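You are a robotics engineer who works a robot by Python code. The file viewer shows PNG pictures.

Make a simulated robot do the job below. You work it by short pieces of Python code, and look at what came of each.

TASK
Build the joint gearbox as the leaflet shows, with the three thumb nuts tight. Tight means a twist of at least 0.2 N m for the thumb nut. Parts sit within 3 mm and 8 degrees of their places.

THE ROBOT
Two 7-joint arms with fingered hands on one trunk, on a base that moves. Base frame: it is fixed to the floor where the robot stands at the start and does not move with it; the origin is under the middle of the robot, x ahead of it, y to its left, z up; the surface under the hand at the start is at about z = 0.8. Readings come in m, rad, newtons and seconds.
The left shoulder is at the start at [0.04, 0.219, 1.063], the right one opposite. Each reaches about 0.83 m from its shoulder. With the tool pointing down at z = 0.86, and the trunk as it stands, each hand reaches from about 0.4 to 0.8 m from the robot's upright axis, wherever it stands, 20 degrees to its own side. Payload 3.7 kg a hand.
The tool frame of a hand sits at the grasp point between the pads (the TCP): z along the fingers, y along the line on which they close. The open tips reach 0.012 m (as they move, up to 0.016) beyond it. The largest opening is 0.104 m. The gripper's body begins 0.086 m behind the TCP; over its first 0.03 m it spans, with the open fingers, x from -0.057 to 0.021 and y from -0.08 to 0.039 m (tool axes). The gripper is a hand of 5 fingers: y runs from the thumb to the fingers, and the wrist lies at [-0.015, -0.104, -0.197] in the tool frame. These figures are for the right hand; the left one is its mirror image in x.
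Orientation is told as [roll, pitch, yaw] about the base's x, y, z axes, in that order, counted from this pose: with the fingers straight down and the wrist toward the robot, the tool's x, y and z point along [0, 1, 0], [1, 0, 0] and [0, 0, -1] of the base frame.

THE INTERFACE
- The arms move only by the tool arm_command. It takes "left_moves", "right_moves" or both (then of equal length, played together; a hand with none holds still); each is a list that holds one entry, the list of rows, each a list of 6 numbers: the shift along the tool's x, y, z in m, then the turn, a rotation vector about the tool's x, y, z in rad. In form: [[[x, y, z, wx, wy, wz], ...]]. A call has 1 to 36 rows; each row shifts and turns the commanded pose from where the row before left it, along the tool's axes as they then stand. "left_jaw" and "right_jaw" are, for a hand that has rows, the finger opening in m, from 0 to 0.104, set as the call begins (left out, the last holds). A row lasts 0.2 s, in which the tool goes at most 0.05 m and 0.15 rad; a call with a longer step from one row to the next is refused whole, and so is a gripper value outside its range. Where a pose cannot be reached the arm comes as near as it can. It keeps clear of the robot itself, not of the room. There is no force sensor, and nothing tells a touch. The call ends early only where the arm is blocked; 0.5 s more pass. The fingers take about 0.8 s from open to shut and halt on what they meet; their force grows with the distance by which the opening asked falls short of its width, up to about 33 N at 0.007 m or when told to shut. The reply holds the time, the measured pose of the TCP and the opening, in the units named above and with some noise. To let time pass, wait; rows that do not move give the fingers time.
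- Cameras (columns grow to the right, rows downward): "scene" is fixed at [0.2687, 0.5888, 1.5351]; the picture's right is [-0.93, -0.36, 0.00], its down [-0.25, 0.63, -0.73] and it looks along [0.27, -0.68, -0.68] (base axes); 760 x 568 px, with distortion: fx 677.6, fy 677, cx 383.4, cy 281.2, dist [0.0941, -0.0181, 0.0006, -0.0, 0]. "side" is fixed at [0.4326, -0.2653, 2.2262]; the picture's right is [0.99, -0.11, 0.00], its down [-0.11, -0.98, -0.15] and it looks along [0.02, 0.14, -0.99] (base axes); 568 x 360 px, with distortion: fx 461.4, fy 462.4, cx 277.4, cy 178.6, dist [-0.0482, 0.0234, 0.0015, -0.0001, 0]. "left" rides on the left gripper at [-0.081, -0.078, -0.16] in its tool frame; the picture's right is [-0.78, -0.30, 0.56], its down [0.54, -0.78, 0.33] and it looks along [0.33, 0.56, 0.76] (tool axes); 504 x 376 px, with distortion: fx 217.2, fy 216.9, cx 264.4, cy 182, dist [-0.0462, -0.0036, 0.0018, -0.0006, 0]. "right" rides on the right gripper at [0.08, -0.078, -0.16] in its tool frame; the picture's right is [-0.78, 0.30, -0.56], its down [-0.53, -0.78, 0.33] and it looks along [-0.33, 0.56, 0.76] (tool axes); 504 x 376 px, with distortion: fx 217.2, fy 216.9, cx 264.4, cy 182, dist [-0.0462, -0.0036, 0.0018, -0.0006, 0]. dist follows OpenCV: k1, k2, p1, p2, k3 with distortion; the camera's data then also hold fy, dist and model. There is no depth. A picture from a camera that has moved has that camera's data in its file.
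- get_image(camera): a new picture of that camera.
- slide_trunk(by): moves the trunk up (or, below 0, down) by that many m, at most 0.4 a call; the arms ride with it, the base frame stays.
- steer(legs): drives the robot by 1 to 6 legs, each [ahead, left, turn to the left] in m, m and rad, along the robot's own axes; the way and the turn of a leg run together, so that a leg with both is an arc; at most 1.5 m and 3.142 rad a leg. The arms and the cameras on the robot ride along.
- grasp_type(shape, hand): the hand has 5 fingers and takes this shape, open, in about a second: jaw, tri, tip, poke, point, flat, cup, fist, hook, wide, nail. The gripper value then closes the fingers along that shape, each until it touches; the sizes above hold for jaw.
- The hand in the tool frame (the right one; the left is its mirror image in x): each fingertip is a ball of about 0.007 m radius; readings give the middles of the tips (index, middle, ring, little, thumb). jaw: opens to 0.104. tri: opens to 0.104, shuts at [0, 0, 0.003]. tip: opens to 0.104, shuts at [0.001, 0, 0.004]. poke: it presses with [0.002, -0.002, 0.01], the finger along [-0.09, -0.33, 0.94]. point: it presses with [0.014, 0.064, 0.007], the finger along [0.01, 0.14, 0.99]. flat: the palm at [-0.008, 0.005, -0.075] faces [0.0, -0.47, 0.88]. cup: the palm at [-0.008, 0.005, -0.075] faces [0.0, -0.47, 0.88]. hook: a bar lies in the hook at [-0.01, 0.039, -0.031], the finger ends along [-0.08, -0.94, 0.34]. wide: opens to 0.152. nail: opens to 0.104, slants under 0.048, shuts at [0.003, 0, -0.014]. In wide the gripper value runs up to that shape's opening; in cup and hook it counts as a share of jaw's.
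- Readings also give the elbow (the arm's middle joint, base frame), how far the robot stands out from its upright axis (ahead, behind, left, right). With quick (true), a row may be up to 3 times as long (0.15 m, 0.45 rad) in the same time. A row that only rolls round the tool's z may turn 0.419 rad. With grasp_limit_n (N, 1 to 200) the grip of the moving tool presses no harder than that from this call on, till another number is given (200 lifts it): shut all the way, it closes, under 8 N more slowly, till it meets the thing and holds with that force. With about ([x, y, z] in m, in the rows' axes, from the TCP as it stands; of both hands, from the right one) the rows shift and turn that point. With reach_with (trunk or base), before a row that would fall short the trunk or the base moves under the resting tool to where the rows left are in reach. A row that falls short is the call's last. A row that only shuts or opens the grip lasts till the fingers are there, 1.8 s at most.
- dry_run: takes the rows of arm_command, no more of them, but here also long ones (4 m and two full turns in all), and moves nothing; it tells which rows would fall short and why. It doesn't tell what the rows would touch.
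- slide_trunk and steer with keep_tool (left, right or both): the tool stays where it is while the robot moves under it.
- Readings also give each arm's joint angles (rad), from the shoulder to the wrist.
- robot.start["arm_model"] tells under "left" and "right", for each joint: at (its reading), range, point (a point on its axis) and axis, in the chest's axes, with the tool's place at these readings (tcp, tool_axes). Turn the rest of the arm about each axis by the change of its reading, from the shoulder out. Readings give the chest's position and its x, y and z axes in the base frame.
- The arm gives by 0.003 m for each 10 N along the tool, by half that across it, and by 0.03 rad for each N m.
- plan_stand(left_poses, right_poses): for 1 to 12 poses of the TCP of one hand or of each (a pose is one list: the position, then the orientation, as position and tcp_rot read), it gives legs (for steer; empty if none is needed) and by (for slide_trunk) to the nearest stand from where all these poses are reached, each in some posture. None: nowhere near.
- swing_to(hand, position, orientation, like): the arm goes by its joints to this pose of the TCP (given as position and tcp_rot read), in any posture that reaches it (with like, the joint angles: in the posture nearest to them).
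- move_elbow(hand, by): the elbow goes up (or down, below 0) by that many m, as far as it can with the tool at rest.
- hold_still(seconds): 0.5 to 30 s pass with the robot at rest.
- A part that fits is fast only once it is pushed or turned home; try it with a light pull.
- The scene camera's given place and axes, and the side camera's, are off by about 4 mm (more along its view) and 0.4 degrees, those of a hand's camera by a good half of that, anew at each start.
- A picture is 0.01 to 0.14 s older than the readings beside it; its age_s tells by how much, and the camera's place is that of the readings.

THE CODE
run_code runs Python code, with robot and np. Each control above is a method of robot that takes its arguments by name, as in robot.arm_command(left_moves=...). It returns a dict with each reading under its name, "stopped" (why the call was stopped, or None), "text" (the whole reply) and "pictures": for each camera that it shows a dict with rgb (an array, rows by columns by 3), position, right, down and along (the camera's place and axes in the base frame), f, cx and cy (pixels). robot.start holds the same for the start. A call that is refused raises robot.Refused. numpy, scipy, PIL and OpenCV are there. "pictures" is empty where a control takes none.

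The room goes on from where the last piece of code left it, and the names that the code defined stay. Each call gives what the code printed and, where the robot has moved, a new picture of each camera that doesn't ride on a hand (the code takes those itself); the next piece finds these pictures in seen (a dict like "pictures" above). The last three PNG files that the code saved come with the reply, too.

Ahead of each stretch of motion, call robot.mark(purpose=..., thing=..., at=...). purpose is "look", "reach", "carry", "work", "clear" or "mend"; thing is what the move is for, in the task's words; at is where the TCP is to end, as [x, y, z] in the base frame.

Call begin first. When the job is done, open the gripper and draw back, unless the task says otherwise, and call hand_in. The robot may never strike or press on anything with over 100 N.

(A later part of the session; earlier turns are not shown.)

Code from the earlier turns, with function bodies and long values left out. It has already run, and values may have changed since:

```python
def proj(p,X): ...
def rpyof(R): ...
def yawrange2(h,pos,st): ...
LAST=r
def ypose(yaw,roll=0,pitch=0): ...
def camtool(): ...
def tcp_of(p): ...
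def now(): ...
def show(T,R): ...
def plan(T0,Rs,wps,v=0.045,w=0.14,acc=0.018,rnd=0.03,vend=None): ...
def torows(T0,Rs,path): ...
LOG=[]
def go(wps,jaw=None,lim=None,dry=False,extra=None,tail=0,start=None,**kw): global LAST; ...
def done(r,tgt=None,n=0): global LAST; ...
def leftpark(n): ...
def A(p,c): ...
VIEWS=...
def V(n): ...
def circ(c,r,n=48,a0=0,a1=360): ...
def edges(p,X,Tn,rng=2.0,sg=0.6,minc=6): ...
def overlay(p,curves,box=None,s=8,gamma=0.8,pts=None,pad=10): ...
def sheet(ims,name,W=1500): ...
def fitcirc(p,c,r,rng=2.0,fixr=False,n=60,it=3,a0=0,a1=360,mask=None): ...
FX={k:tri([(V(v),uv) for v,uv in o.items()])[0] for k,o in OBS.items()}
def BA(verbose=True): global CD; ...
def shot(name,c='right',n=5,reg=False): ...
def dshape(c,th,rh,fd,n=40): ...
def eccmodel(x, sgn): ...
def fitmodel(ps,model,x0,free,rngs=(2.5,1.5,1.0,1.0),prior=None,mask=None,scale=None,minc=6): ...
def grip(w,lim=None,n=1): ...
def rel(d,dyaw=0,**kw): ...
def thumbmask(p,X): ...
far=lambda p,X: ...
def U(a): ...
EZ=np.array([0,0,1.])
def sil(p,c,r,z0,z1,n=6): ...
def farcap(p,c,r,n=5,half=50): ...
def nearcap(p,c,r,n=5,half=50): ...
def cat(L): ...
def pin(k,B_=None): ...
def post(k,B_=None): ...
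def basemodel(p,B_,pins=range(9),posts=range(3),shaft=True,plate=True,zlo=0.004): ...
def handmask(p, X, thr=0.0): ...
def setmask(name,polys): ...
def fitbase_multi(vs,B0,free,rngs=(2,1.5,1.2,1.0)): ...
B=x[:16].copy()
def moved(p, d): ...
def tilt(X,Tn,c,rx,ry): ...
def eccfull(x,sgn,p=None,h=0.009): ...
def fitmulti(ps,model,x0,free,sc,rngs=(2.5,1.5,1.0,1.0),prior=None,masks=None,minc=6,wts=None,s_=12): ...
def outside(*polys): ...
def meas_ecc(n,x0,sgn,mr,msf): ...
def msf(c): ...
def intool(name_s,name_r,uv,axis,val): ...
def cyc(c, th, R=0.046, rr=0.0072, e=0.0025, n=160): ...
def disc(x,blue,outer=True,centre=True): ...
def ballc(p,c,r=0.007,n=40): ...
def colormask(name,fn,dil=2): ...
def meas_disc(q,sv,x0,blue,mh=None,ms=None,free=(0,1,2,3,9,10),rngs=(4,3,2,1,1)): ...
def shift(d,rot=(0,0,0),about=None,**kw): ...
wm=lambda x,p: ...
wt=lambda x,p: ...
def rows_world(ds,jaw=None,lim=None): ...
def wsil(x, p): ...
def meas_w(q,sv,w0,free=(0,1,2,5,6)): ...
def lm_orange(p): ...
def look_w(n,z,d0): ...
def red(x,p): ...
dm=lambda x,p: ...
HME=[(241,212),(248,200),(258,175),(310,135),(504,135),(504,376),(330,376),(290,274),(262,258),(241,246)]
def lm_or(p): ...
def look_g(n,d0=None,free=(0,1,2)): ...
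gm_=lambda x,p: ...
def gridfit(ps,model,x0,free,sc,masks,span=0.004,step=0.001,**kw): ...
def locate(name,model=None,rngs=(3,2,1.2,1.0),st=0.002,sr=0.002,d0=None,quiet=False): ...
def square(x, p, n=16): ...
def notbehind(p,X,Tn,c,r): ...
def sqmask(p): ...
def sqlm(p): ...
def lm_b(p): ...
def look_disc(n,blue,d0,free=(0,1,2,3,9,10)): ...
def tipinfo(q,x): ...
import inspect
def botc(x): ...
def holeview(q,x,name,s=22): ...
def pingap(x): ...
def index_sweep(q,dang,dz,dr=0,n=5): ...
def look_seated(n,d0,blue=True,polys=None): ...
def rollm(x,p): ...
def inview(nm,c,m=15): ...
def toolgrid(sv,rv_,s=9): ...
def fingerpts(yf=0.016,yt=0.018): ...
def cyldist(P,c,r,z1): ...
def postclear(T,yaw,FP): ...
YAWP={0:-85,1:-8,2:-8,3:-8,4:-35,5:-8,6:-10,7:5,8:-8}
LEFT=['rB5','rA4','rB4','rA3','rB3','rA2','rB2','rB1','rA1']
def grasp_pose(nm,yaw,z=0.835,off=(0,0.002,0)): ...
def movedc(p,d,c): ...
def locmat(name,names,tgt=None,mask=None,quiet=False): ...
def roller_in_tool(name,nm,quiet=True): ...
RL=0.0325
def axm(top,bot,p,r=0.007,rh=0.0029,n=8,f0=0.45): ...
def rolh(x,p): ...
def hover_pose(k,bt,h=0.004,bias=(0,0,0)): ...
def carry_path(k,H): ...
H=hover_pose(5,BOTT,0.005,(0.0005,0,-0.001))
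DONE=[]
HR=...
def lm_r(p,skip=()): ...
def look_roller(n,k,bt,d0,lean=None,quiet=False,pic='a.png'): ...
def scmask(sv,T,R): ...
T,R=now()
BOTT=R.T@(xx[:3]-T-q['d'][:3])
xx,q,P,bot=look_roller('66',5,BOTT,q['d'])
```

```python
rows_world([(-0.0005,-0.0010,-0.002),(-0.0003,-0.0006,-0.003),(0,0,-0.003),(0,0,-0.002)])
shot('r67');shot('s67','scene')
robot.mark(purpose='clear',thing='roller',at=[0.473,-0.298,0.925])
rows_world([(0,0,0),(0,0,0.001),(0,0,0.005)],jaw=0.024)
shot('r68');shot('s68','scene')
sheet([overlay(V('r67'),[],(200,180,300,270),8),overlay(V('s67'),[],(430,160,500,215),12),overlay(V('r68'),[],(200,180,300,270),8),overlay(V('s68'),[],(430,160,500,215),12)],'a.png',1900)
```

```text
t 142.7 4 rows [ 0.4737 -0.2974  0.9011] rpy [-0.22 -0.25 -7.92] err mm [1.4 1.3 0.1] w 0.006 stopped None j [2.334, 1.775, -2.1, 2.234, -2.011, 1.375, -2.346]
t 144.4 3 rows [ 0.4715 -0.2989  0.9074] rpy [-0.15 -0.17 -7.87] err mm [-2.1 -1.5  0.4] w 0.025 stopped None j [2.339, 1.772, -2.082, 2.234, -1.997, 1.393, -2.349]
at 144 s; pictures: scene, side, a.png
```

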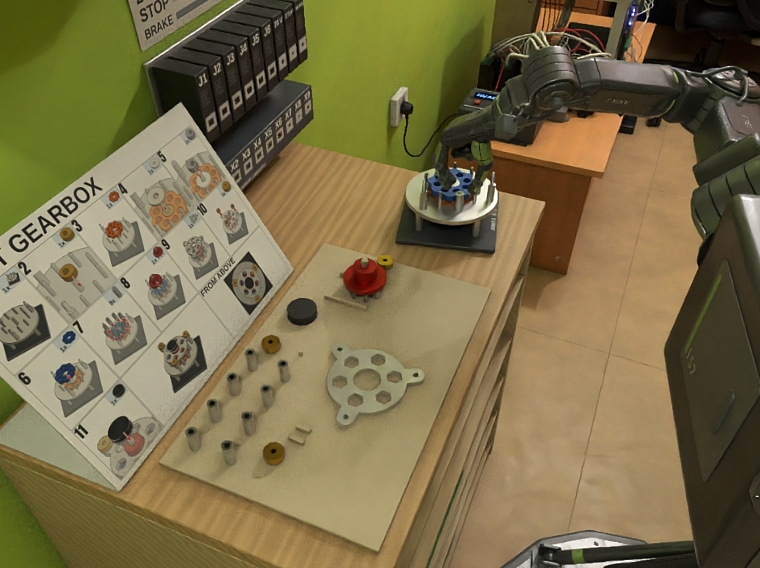

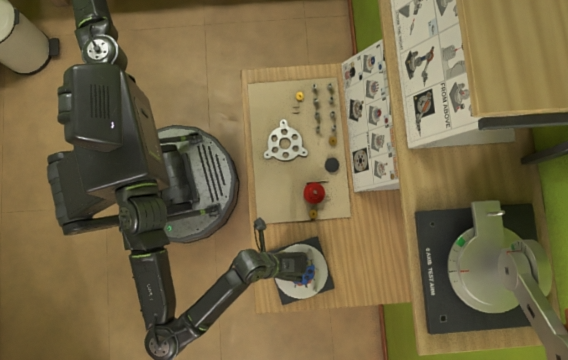

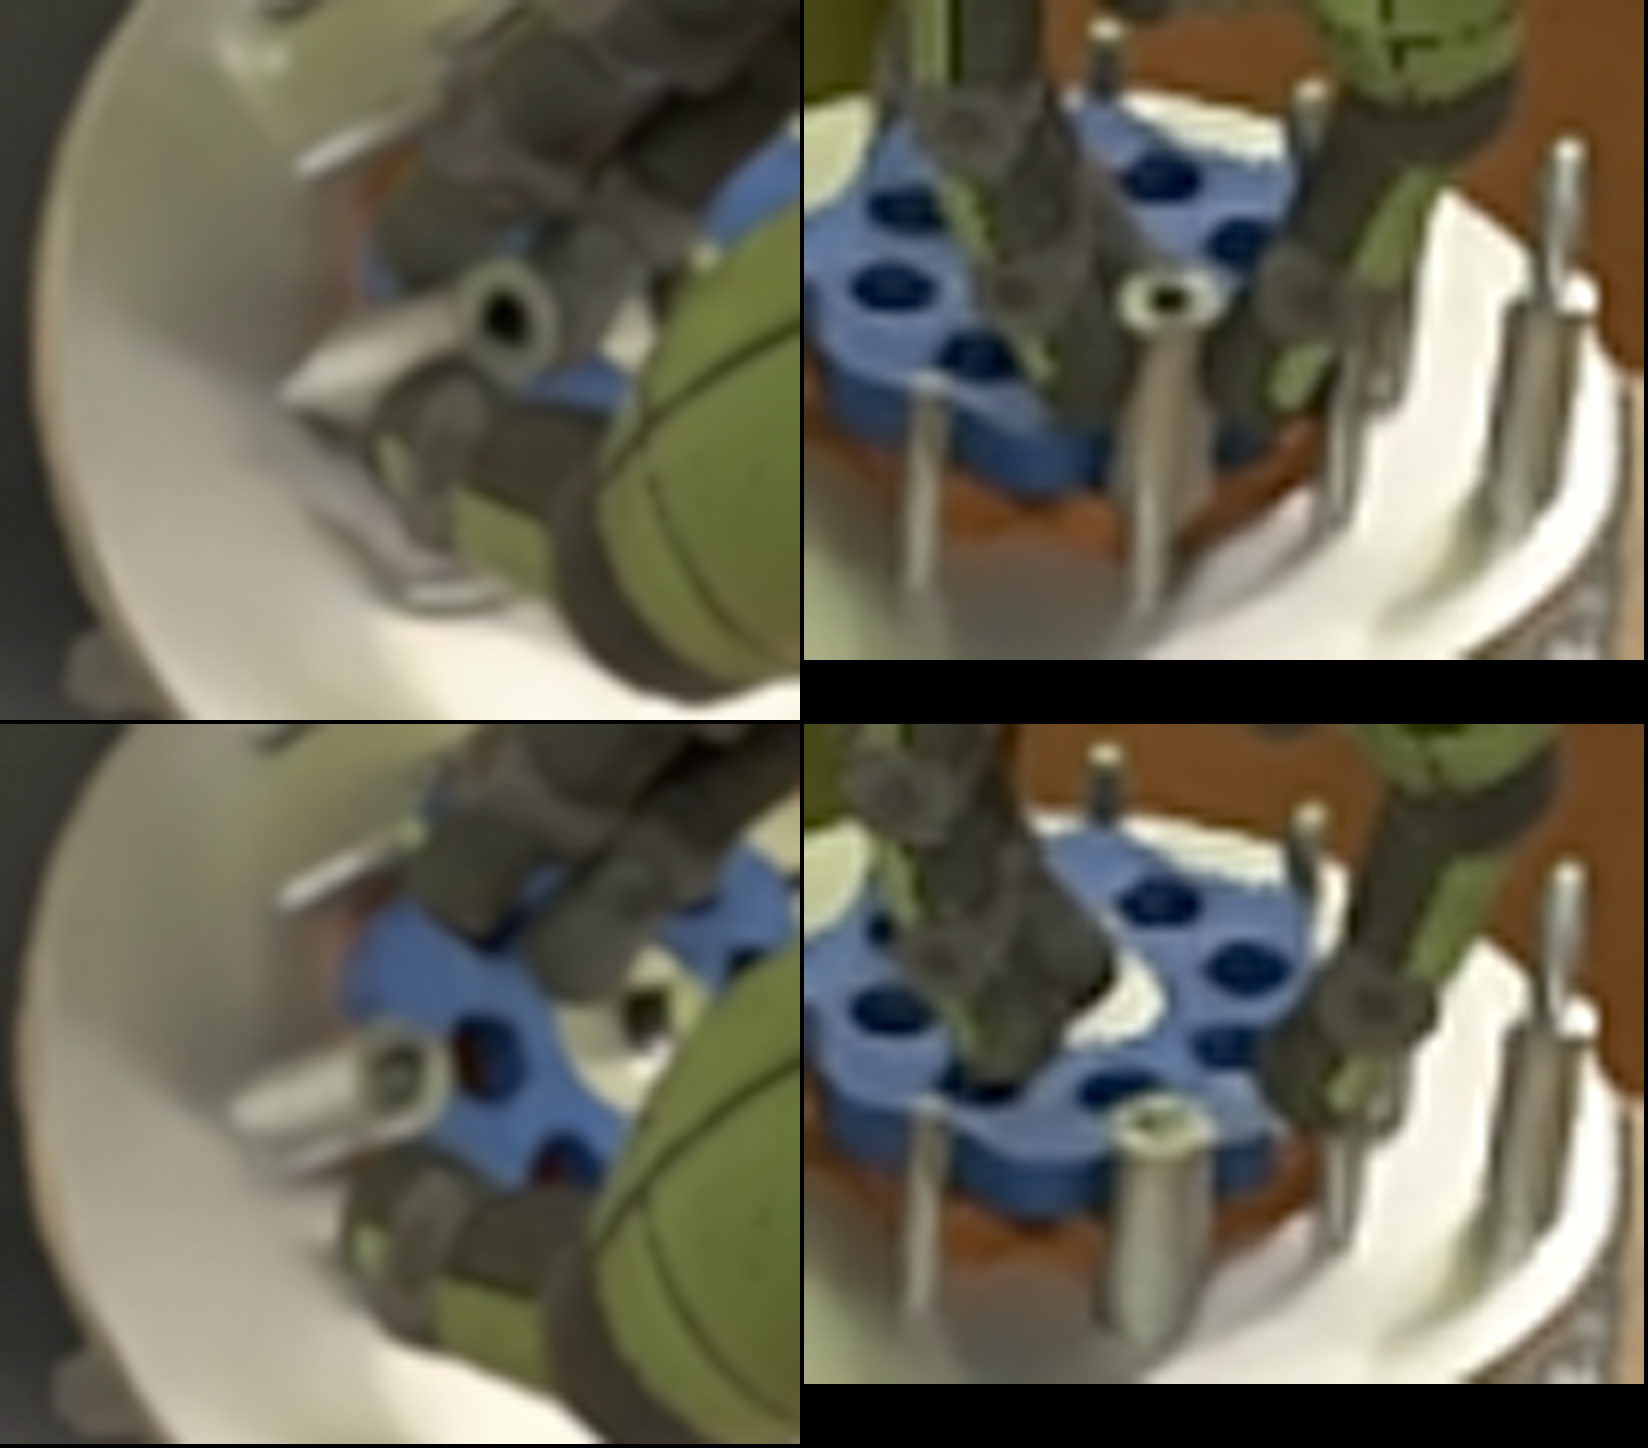

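```python
DONE.append(5)
CMD=[H+np.array([2.7-0.8,1.2-0.1-1.6,-4-8-10+6])*1e-3,ypose(-8)]
print('cmd',CMD[0],'reported',now()[0])
def mv(wps,jaw=None,lim=None,head=0,**kw):
    """plan from the tracked commanded pose"""
    wps=[(np.array(p,float),ypose(y) if np.isscalar(y) else y) for p,y in wps]
    rows=[[0.]*6]*head+torows(CMD[0],CMD[1],plan(CMD[0],CMD[1],wps,**kw))
    return send(rows,wps[-1],jaw,lim)
def send(rows,end,jaw=None,lim=None):
    a=dict(right_moves=[rows]);d=robot.dry_run(**a)
    if not d['text'].startswith('every row'): print(len(rows),'rows; DRY:',d['text']);raise RuntimeError('dry run')
    if jaw is not None:a['right_jaw']=float(jaw)
    if lim is not None:a['grasp_limit_n']=lim
    r=done(robot.arm_command(**a),end[0],len(rows));CMD[0],CMD[1]=end[0].copy(),end[1].copy()
    if r['stopped']: raise RuntimeError('stopped: '+str(r['text'])[:600])
    return r
def steps(ds,jaw=None,lim=None):
    ds=np.array(ds,float)*1e-3
    rows=[[float(v) for v in np.r_[CMD[1].T@d,0,0,0]] for d in ds]
    return send(rows,(CMD[0]+ds.sum(0),CMD[1]),jaw,lim)
BM=[np.array([-0.0009,0.0014,-0.0001]),np.array([-0.0003,0.0008,-0.0004])];BB=[np.array([-0.0008,-0.0001,0.0002])]
TOPT=np.array([0.0002,-0.0002,-0.003]);NV=[68]
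def nv():
    NV[0]+=1;return str(NV[0])
def fetch(nm,yaw=0):
    G=np.r_[FX[nm][:2],0.8381]-ypose(yaw)@TOPT-np.mean(BM[-3:],0)
    robot.mark(purpose='reach',thing='roller',at=[float(v) for v in G])
    y0=np.degrees(rpyof(CMD[1])[2]);S=CMD[0]
    mv([(np.r_[S[:2],0.948],y0),(np.r_[S[:2]+0.22*(G-S)[:2],0.948],y0+0.25*(yaw-y0)),(G+[0,0,0.06],yaw),(G,yaw)],jaw=0.028,vend=0.007,acc=0.016,rnd=0.028)
    n=nv();t,q=roller_in_tool('r'+n,nm);T,R=tcp_of(VIEWS['r'+n][0]);b=T+q['d'][:3]-CMD[0];BM.append(b);print('bias',np.round(b*1e3,1),'off',np.round((t-TOPT)*1e3,1))
    return t,q
t,q=fetch('rA4')
sheet([overlay(q,[],(215,180,305,260),8)],'a.png')
```

```text
cmd [ 0.4732 -0.2989  0.9055] reported [ 0.4715 -0.2989  0.9074]
t 148.4 14 rows [0.6518 0.087  0.8369] rpy [-0.15  0.06 -0.21] err mm [-0.3  1.2  1.6] w 0.0278 stopped None j [1.822, 0.319, -2.058, 1.415, -1.944, 1.047, -1.682]
rA4 moved [ 0.6  0.5 -0.1] top in tool [-0.4  0.1 -3.2] cam shift [-0.1  1.  -2.1]
bias [-0.3  2.2 -0.5] off [-0.6  0.3 -0.2]
at 148 s; pictures: scene, side, a.png
```

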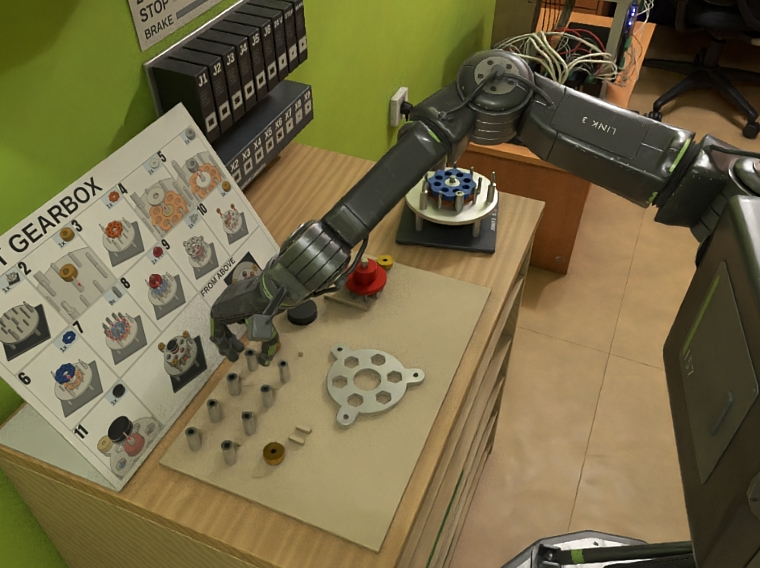

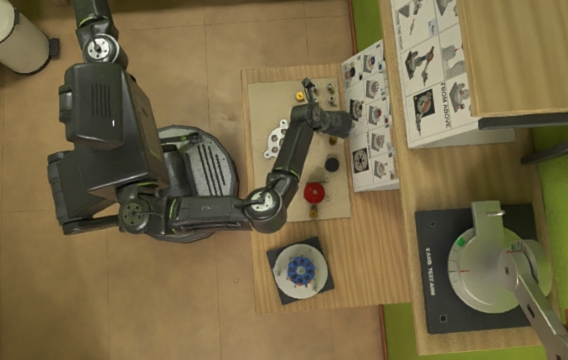

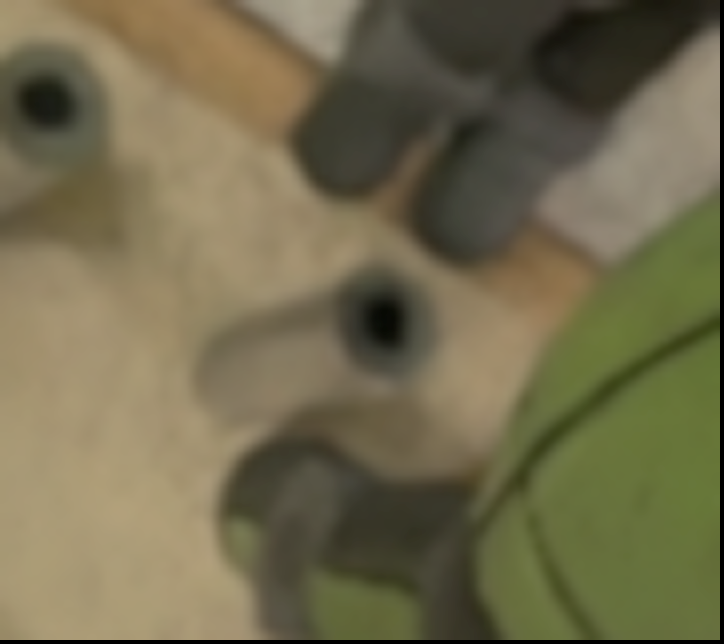

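```python
BT0=np.array([-0.0003,-0.0003,0.0285])
def bring(nm,k,h=0.0035):
    global BOTT
    grip(0.0,6);n=nv();shot('r'+n)
    assert 0.003<LAST['right_gripper_width']<0.011
    print(np.round(np.array(LAST['right_fingertips'])[[0,1,4]]*1e3,1).tolist())
    y=YAWP[k];Hh=pin(k)+EZ*(B[7]+h)-ypose(y)@BT0-np.mean(BB[-3:],0);S=CMD[0];y0=np.degrees(rpyof(CMD[1])[2])
    robot.mark(purpose='carry',thing='roller',at=[float(v) for v in Hh-[0,0,0.018]])
    u=(S-Hh)[:2];u/=np.linalg.norm(u);dd=max(0.075,Hh[1]*-1-0.26+0.02)
    mv([(S+[0,0,0.075],y0),(np.r_[Hh[:2]+u*dd,0.957],y+(y0-y)*0.2),(np.r_[Hh[:2],0.957],y),(Hh,y)],vend=0.005,acc=0.015,rnd=0.025);LEFT.remove(nm)
    n=nv();xx,q,P,bot=look_roller(n,k,BT0,Hh+np.mean(BB[-3:],0)-now()[0]);T,R=tcp_of(VIEWS['r'+n][0]);b=T+q['d'][:3]-CMD[0];BB.append(b);print('bias',np.round(b*1e3,1))
    BOTT=R.T@(xx[:3]-T-q['d'][:3]);return xx,q,P
xx,q,P=bring('rA4',6)
```

```text
t 150.1 0 rows [0.652  0.0866 0.8372] rpy [-0.15  0.11 -0.23] err mm None w 0.0044 stopped None j [1.824, 0.319, -2.058, 1.415, -1.943, 1.047, -1.682]
[[9.0, 7.1, 4.1], [-9.1, 8.3, 3.7], [0.3, -11.5, 3.2]]
t 154.3 15 rows [ 0.4527 -0.3226  0.9189] rpy [ -0.14   0.07 -10.09] err mm [-1.7 -0.4  0.6] w 0.0033 stopped None j [2.442, 1.871, -2.063, 2.248, -1.979, 1.513, -2.429]
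r71 shift mm [ 0.09  1.15 -0.11] turn deg [-0.   -0.01  0.04] med 0.23 n 290
code108:10: RuntimeWarning: invalid value encountered in sqrt
  bot=x[:3];top=bot+np.array([x[3],x[4],np.sqrt(RL**2-x[3]**2-x[4]**2)]);return axm(top,bot,p)
top stereo in tool [-0.99  0.69 -4.36] res [ 0.05 -0.1   0.16  0.13] | top off pin [0.01 0.01 4.15]
rigid: bottom off pin [-0.9   0.79  3.79] | fit: [-0.96 -0.59  4.84] lean [0.65 0.83] in tool [-1.68 -0.12 27.46] med 0.17
bias [-1.7  0.8  0.5]
at 154 s; pictures: scene, side, a.png
```

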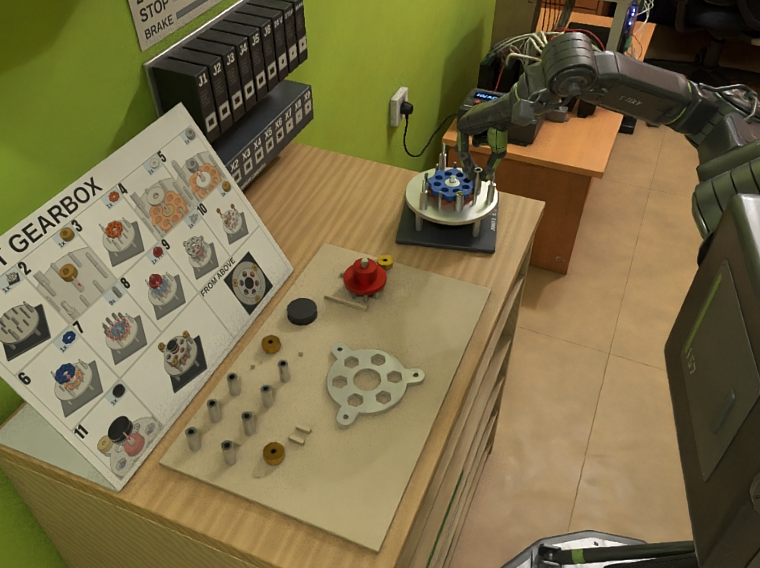

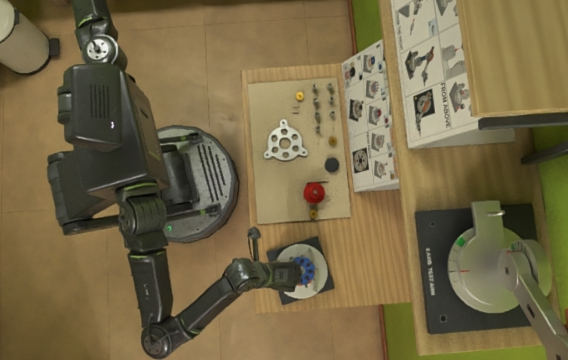

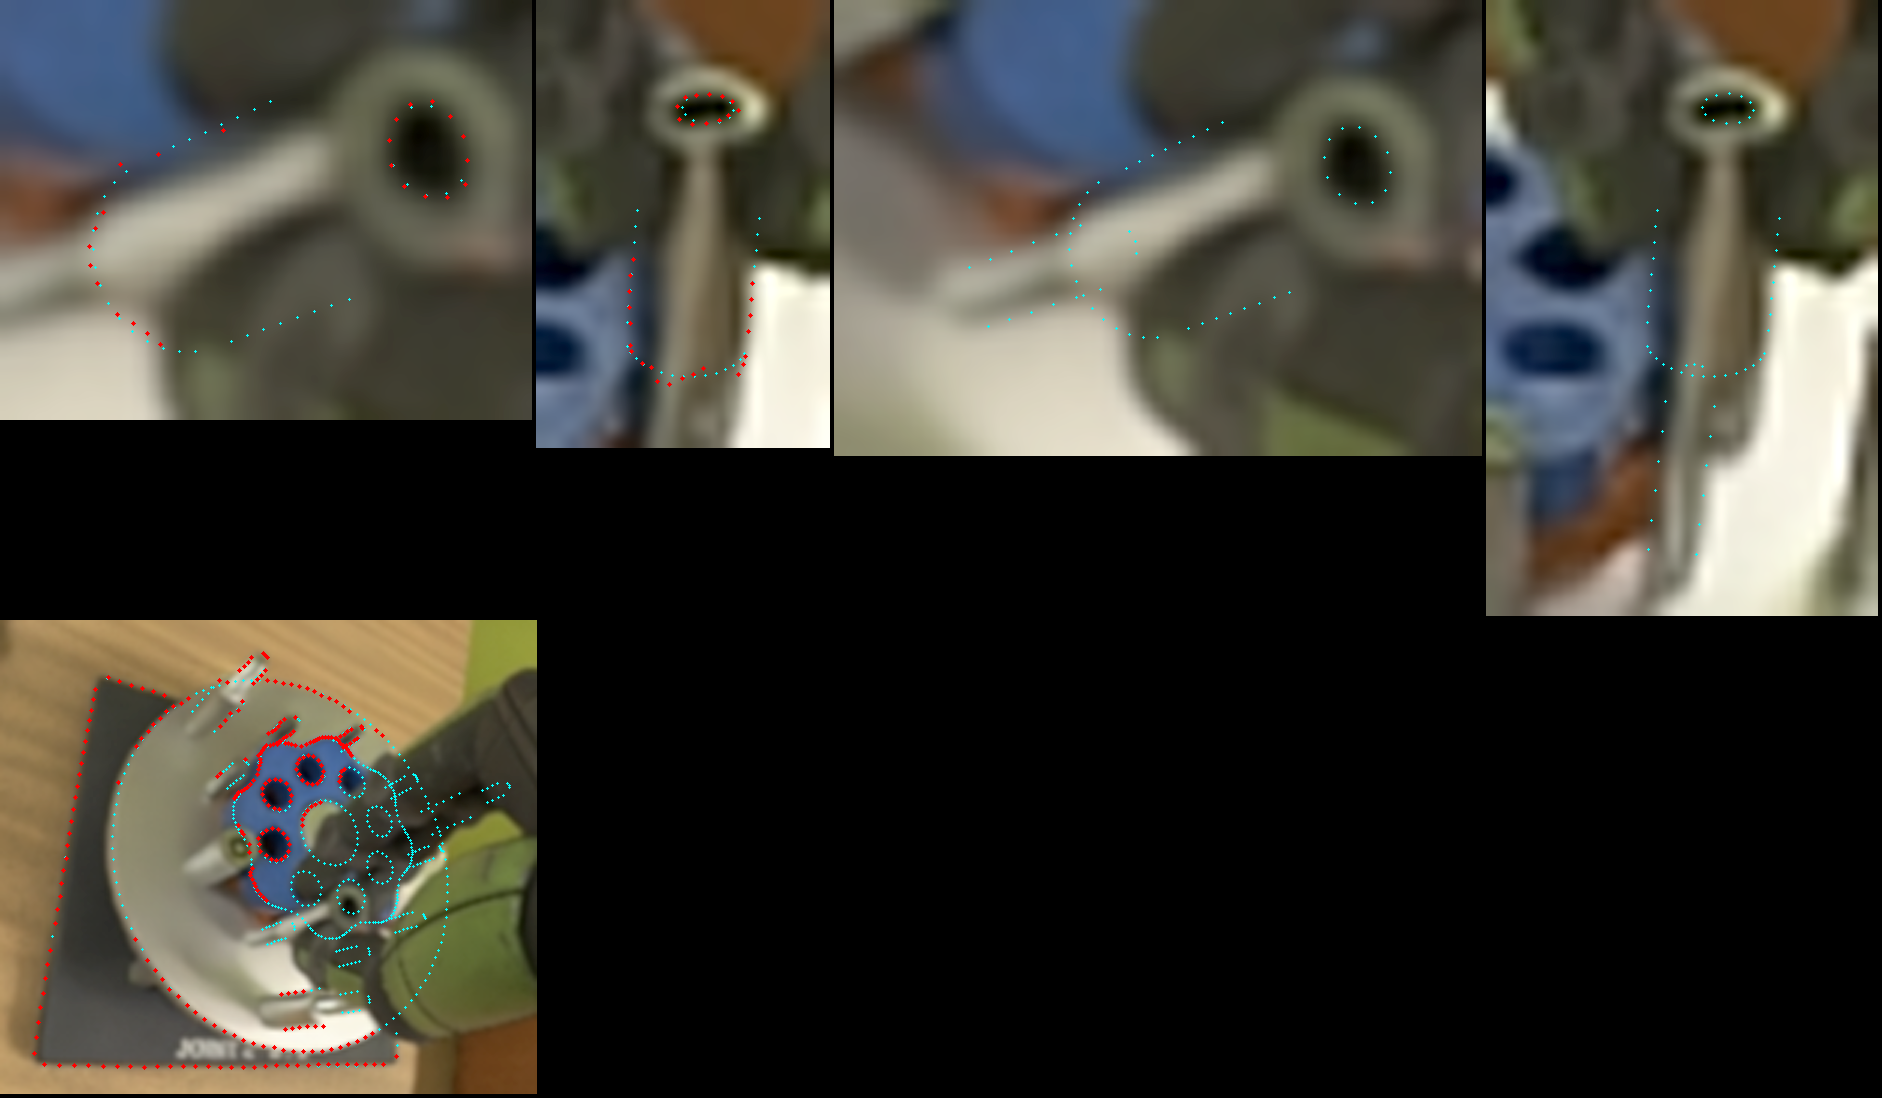

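```python
DONE.remove(5)
c64=H.copy();c65=c64+np.array([2.7,1.2,-4])*1e-3;c66=c65+np.array([0,-0.1,-8])*1e-3;c67=c66+np.array([-0.8,-1.6,-10])*1e-3;c68=c67+[0,0,0.006]
for n,c in [('64',c64),('65',c65),('66',c66),('67',c67),('68',c68)]:
    setmask('r'+n,[HR,HME]);T,R=tcp_of(VIEWS['r'+n][0]);qq=locate('r'+n,lambda p:lm_r(p,skip=(5,)),rngs=(3,2,1.2,1),d0=c-T,quiet=True)
    print(n,'rep-cmd',np.round((T-c)*1e3,1),'true-cmd',np.round((T+qq['d'][:3]-c)*1e3,1))
DONE.append(5)
for r in LOG[-9:]: print(r['t'],r['right_joint angles'],r['chest position'],r['robot x, y, heading'],r['trunk travel left (down, up)'])
```

```text
64 rep-cmd [-1.2  0.4  2.1] true-cmd [-0.9 -0.1  0.2]
65 rep-cmd [ 0.5 -0.7  0.8] true-cmd [-0.8 -0.3 -0.2]
66 rep-cmd [-0.9  0.2  1.4] true-cmd [-0.1  1.2  0.6]
67 rep-cmd [0.5 1.5 1.6] true-cmd [0.6 1.  1.2]
68 rep-cmd [-1.6 -0.   2. ] true-cmd [-0.3  0.9  1.2]
136.3 [1.874, 0.508, -2.07, 1.747, -2.058, 1.107, -1.541] [0.0306, 0.0657, 1.0615] [0.0283, 0.063, 0.176] [-0.3, 0.171]
139.8 [2.381, 1.766, -2.065, 2.232, -1.962, 1.442, -2.365] [0.0294, 0.0655, 1.0625] [0.0283, 0.063, 0.176] [-0.3, 0.171]
140.5 [2.37, 1.759, -2.075, 2.229, -1.972, 1.424, -2.354] [0.0294, 0.0655, 1.0625] [0.0283, 0.063, 0.176] [-0.3, 0.171]
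141.6 [2.354, 1.759, -2.089, 2.232, -1.988, 1.403, -2.344] [0.0294, 0.0654, 1.0625] [0.0283, 0.063, 0.176] [-0.3, 0.171]
142.7 [2.334, 1.775, -2.1, 2.234, -2.011, 1.375, -2.346] [0.0293, 0.0655, 1.0625] [0.0283, 0.063, 0.176] [-0.3, 0.171]
144.4 [2.339, 1.772, -2.082, 2.234, -1.997, 1.393, -2.349] [0.0293, 0.0655, 1.0625] [0.0283, 0.063, 0.176] [-0.3, 0.171]
148.4 [1.822, 0.319, -2.058, 1.415, -1.944, 1.047, -1.682] [0.0309, 0.0665, 1.0612] [0.0283, 0.063, 0.176] [-0.3, 0.171]
150.1 [1.824, 0.319, -2.058, 1.415, -1.943, 1.047, -1.682] [0.031, 0.0665, 1.0612] [0.0283, 0.063, 0.176] [-0.3, 0.171]
154.3 [2.442, 1.871, -2.063, 2.248, -1.979, 1.513, -2.429] [0.0301, 0.0651, 1.0614] [0.0283, 0.063, 0.176] [-0.3, 0.171]
at 154 s; pictures: none, as the robot has not moved
```

```python
def thread(k,off,depth=5.0):
    """off: bottom off the pin top, mm"""
    global xx,q,P,BOTT
    ox,oy,h=off;z1=max(0,min(1.5,h-2.0));rest=h-z1+depth;n=int(np.ceil(rest/2.2))
    steps([(-ox,-oy,-z1)]+[(0,0,-rest/n)]*n)
    T,R=now();n=nv();xx,q,P,bot=look_roller(n,k,BOTT,CMD[0]+BB[-1]-T);T,R=tcp_of(VIEWS['r'+n][0]);print('bias',np.round((T+q['d'][:3]-CMD[0])*1e3,1))
thread(6,(-0.7,-0.7,4.3))
```

```text
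t 155.5 5 rows [ 0.4546 -0.3214  0.9113] rpy [ -0.09   0.05 -10.1 ] err mm [-0.5  0.1  2.3] w 0.0036 stopped None j [2.423, 1.878, -2.08, 2.248, -1.998, 1.485, -2.426]
r72 shift mm [-0.57 -0.16 -1.42] turn deg [-0.02 -0.02  0.02] med 0.24 n 269
top stereo in tool [-1.28  0.84 -4.61] res [ 0.05 -0.08  0.14  0.11] | top off pin [ 1.38 -0.39 -4.46]
rigid: bottom off pin [ 0.33 -0.67 -4.02] | fit: [-1.13 -0.25 -4.08] lean [ 2.55 -0.  ] in tool [-1.52 -1.63 27.51] med 0.19
bias [-1.1 -0.   0.9]
at 156 s; pictures: scene, side, a.png
```

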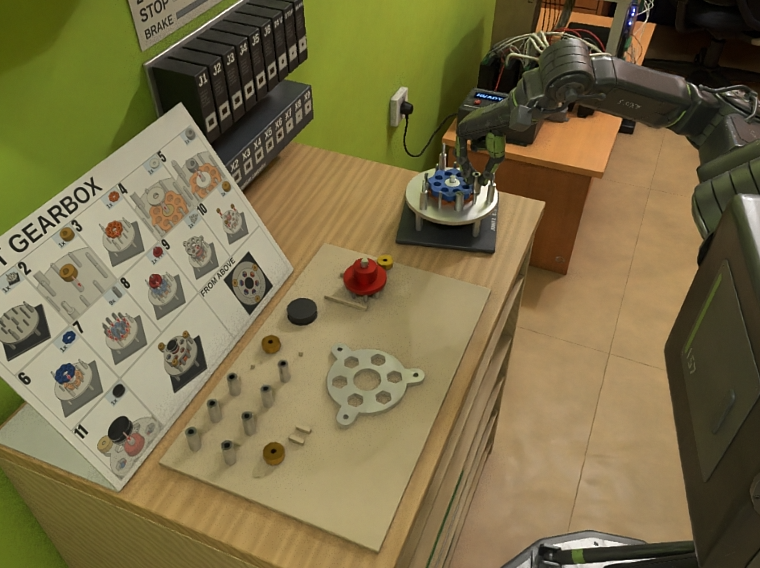

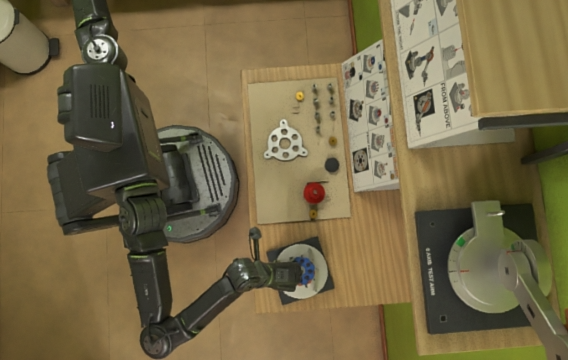

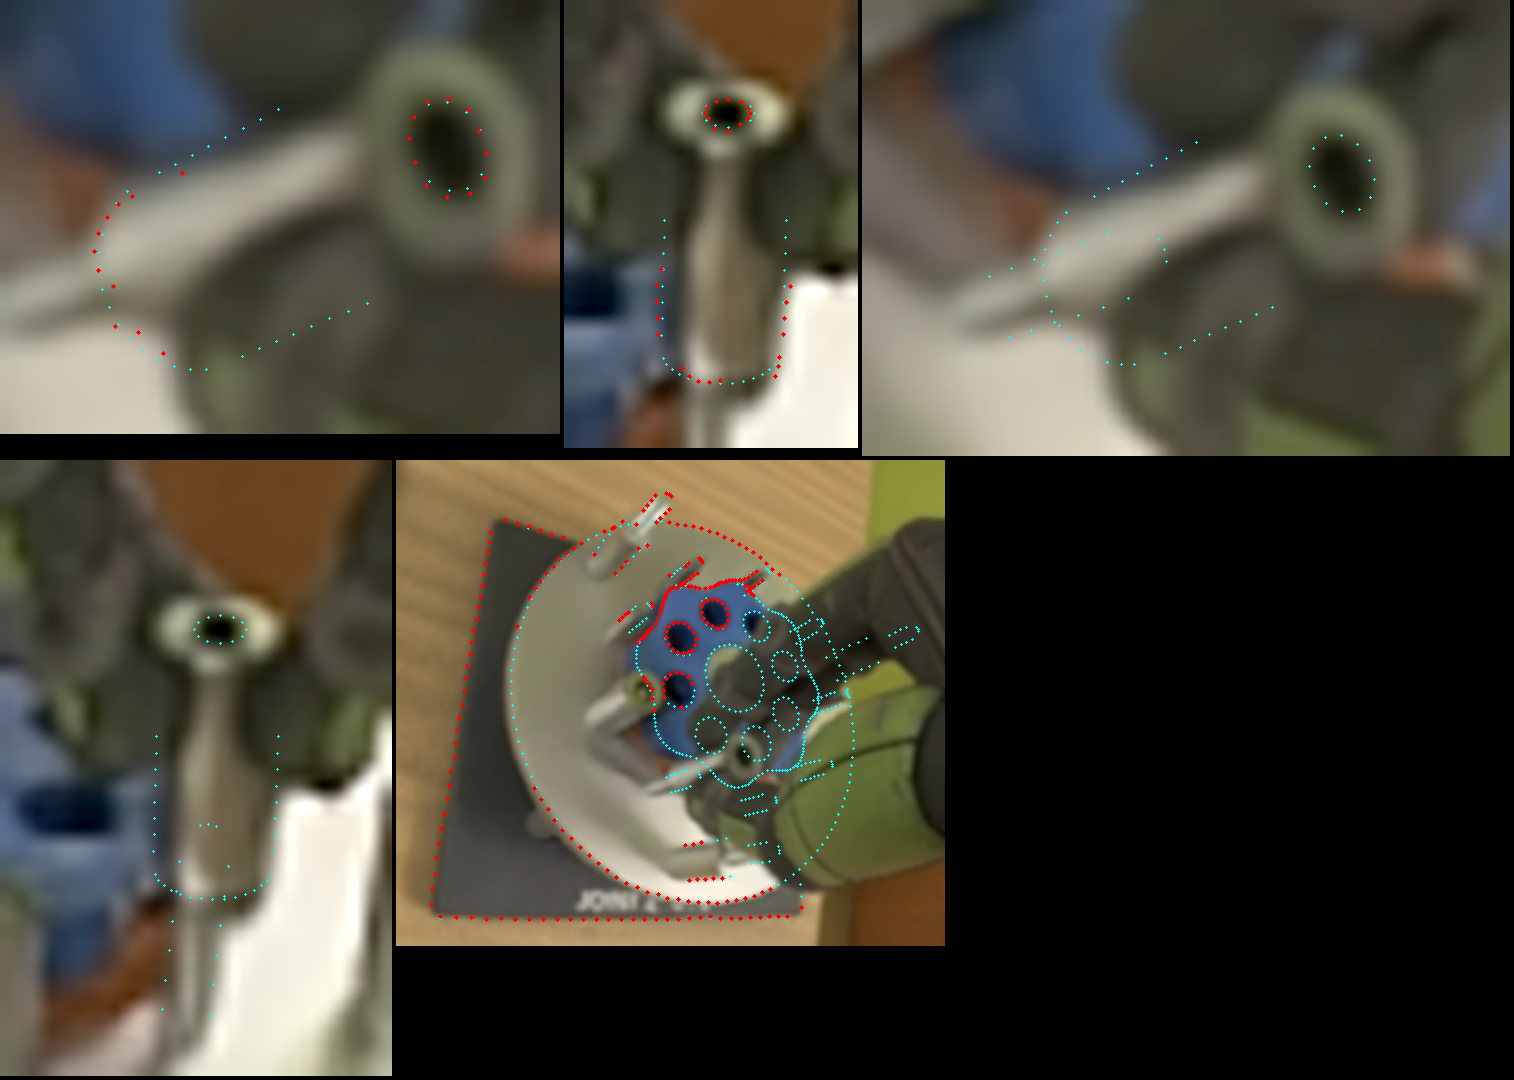

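```python
def seat(k,top,dz=10.0):
    """top: roller top off the pin's axis, mm"""
    ox,oy=top
    steps([(-0.6*ox,-0.6*oy,-0.22*dz),(-0.4*ox,-0.4*oy,-0.3*dz),(0,0,-0.3*dz),(0,0,-0.18*dz)])
    robot.mark(purpose='clear',thing='roller',at=[float(v) for v in CMD[0]])
    grip(0.022);DONE.append(k);n=nv();shot('r'+n);shot('s'+n,'scene');sv=V('s'+n);u=proj(sv,pin(k)+EZ*0.025)[0].astype(int)
    return [overlay(V('r'+n),[],(205,185,295,265),6),overlay(sv,[circ(pin(k)+EZ*RL,0.007,24)[0]],(u[0]-28,u[1]-24,u[0]+28,u[1]+24),10)]
ims=seat(6,(1.3,-0.3));sheet(ims,'a.png')
```

```text
t 156.8 4 rows [ 0.4529 -0.3216  0.9005] rpy [ -0.1    0.1  -10.17] err mm [-1.  -0.5  1.5] w 0.0036 stopped None j [2.403, 1.892, -2.094, 2.258, -2.023, 1.459, -2.421]
t 158.1 0 rows [ 0.4533 -0.3213  0.9003] rpy [ -0.09   0.06 -10.18] err mm None w 0.0215 stopped None j [2.402, 1.892, -2.096, 2.258, -2.023, 1.457, -2.419]
at 158 s; pictures: scene, side, a.png
```

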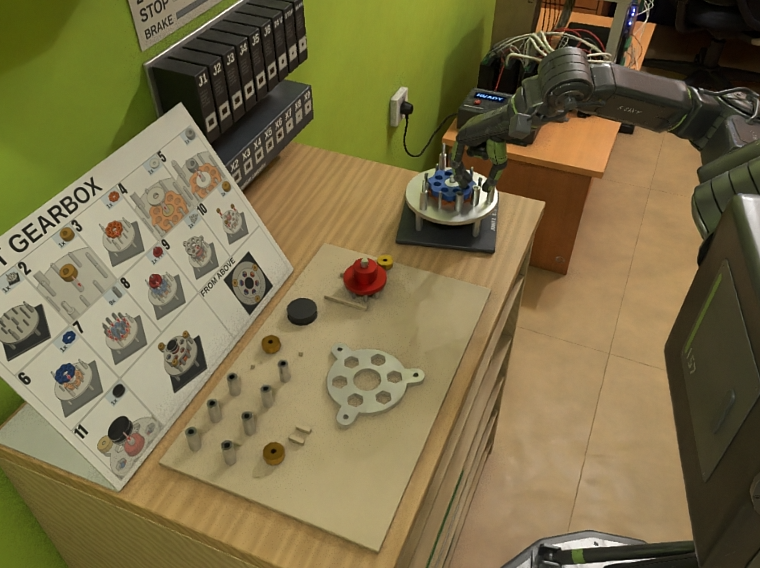

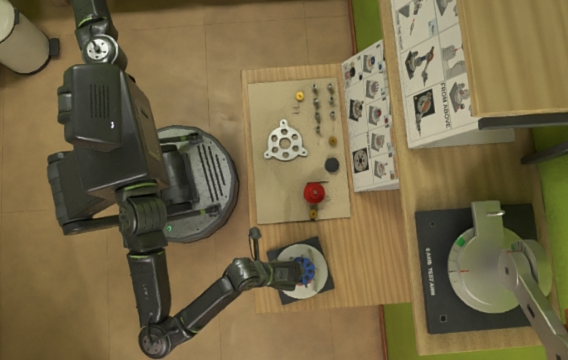

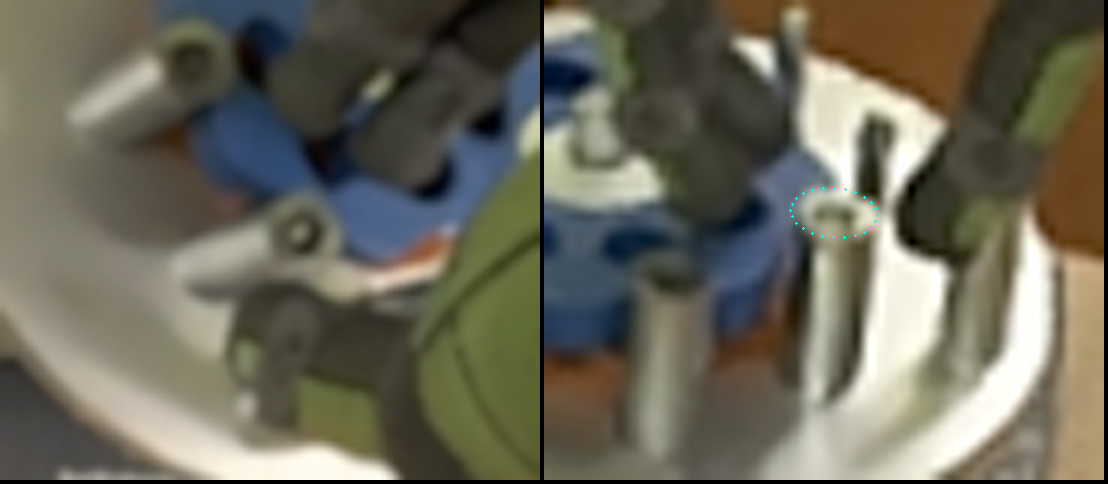

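```python
src=inspect.getsource(fetch).replace('jaw=0.028,','');exec(src)
exec(inspect.getsource(bring).replace('grip(0.0,6)','grip(0.003,6)').replace('0.003<LAST','0.0035<LAST'))
BB.append(np.array([-0.0011,0,0.0009]))
t,q=fetch('rB4')
if np.abs(t-TOPT)[:2].max()<0.0013: xx,q,P=bring('rB4',7)
```

```text
t 162.2 15 rows [0.5992 0.0885 0.8354] rpy [-0.11 -0.13 -0.16] err mm [-2.8  1.6 -0. ] w 0.0215 stopped None j [1.862, 0.36, -2.07, 1.646, -2.018, 1.119, -1.497]
rB4 moved [-0.3  0.7 -0.1] top in tool [ 0.   1.3 -4.5] cam shift [ 0.5  0.8 -1.8]
bias [-2.3  2.3 -1.8] off [-0.2  1.5 -1.5]
at 162 s; pictures: scene, side
```

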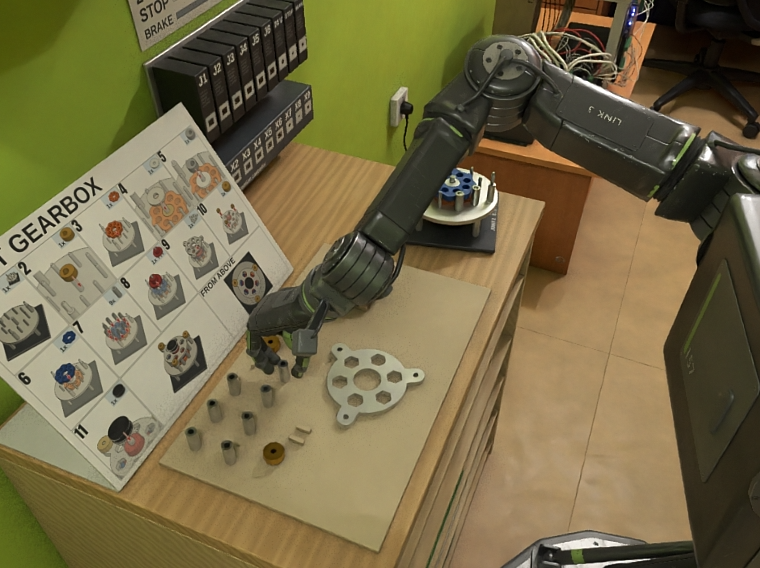

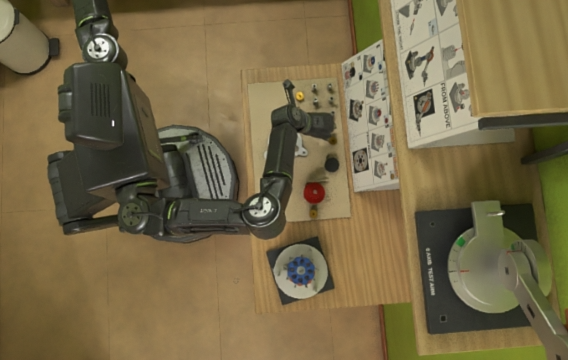

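```python
def bring(nm,k,t,h=0.0032):
    global BOTT
    e=CMD[1]@((t-TOPT)*[1,1,0])*1e3
    if np.hypot(*e[:2])>0.9: steps([e*0.9,(0,0,0)],jaw=0.003,lim=6)
    else: grip(0.003,6)
    n=nv();shot('r'+n)
    print(np.round(np.array(LAST['right_fingertips'])[[0,1,4]]*1e3,1).tolist())
    assert 0.0035<LAST['right_gripper_width']<0.011
    bt=np.array([-0.0008,-0.0002,RL+t[2]-0.001])
    y=YAWP[k];bb=np.mean(BB[-4:],0);Hh=pin(k)+EZ*(B[7]+h)-ypose(y)@bt-bb;S=CMD[0];y0=np.degrees(rpyof(CMD[1])[2])
    robot.mark(purpose='carry',thing='roller',at=[float(v) for v in Hh-[0,0,0.018]])
    u=(S-Hh)[:2];u/=np.linalg.norm(u);dd=max(0.075,Hh[1]*-1-0.26+0.02)
    mv([(S+[0,0,0.075],y0),(np.r_[Hh[:2]+u*dd,0.957],y+(y0-y)*0.2),(np.r_[Hh[:2],0.957],y),(Hh,y)],vend=0.005,acc=0.015,rnd=0.025);LEFT.remove(nm)
    n=nv();xx,q,P,bot=look_roller(n,k,bt,Hh+bb-now()[0]);T,R=tcp_of(VIEWS['r'+n][0]);b=T+q['d'][:3]-CMD[0];BB.append(b);print('bias',np.round(b*1e3,1))
    BOTT=R.T@(xx[:3]-T-q['d'][:3]);return xx,q,P
xx,q,P=bring('rB4',7,t)
```

```text
t 163.1 2 rows [0.5994 0.0859 0.8366] rpy [-0.07 -0.06 -0.1 ] err mm [-4.  -0.9  1.1] w 0.0081 stopped None j [1.864, 0.361, -2.068, 1.642, -2.016, 1.117, -1.504]
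[[8.7, 10.0, 3.8], [-7.5, 10.8, 4.2], [0.5, -13.4, 3.1]]
t 167.4 16 rows [ 0.4564 -0.3524  0.9166] rpy [-0.08 -0.16  4.87] err mm [0.9 1.  0.4] w 0.0088 stopped None j [2.45, 1.943, -2.012, 2.093, -1.812, 1.429, -2.883]
r76 shift mm [-0.39  0.09  0.98] turn deg [-0.02  0.04  0.07] med 0.25 n 371
top stereo in tool [ 0.39  1.4  -5.18] res [-0.04  0.04 -0.07 -0.08] | top off pin [3.18 2.19 3.77]
rigid: bottom off pin [1.78 0.83 4.06] | fit: [ 2.25 -0.17  4.18] lean [0.85 2.42] in tool [-1.84  0.18 26.91] med 0.15
bias [0.5 1.1 1.4]
at 167 s; pictures: scene, side, a.png
```

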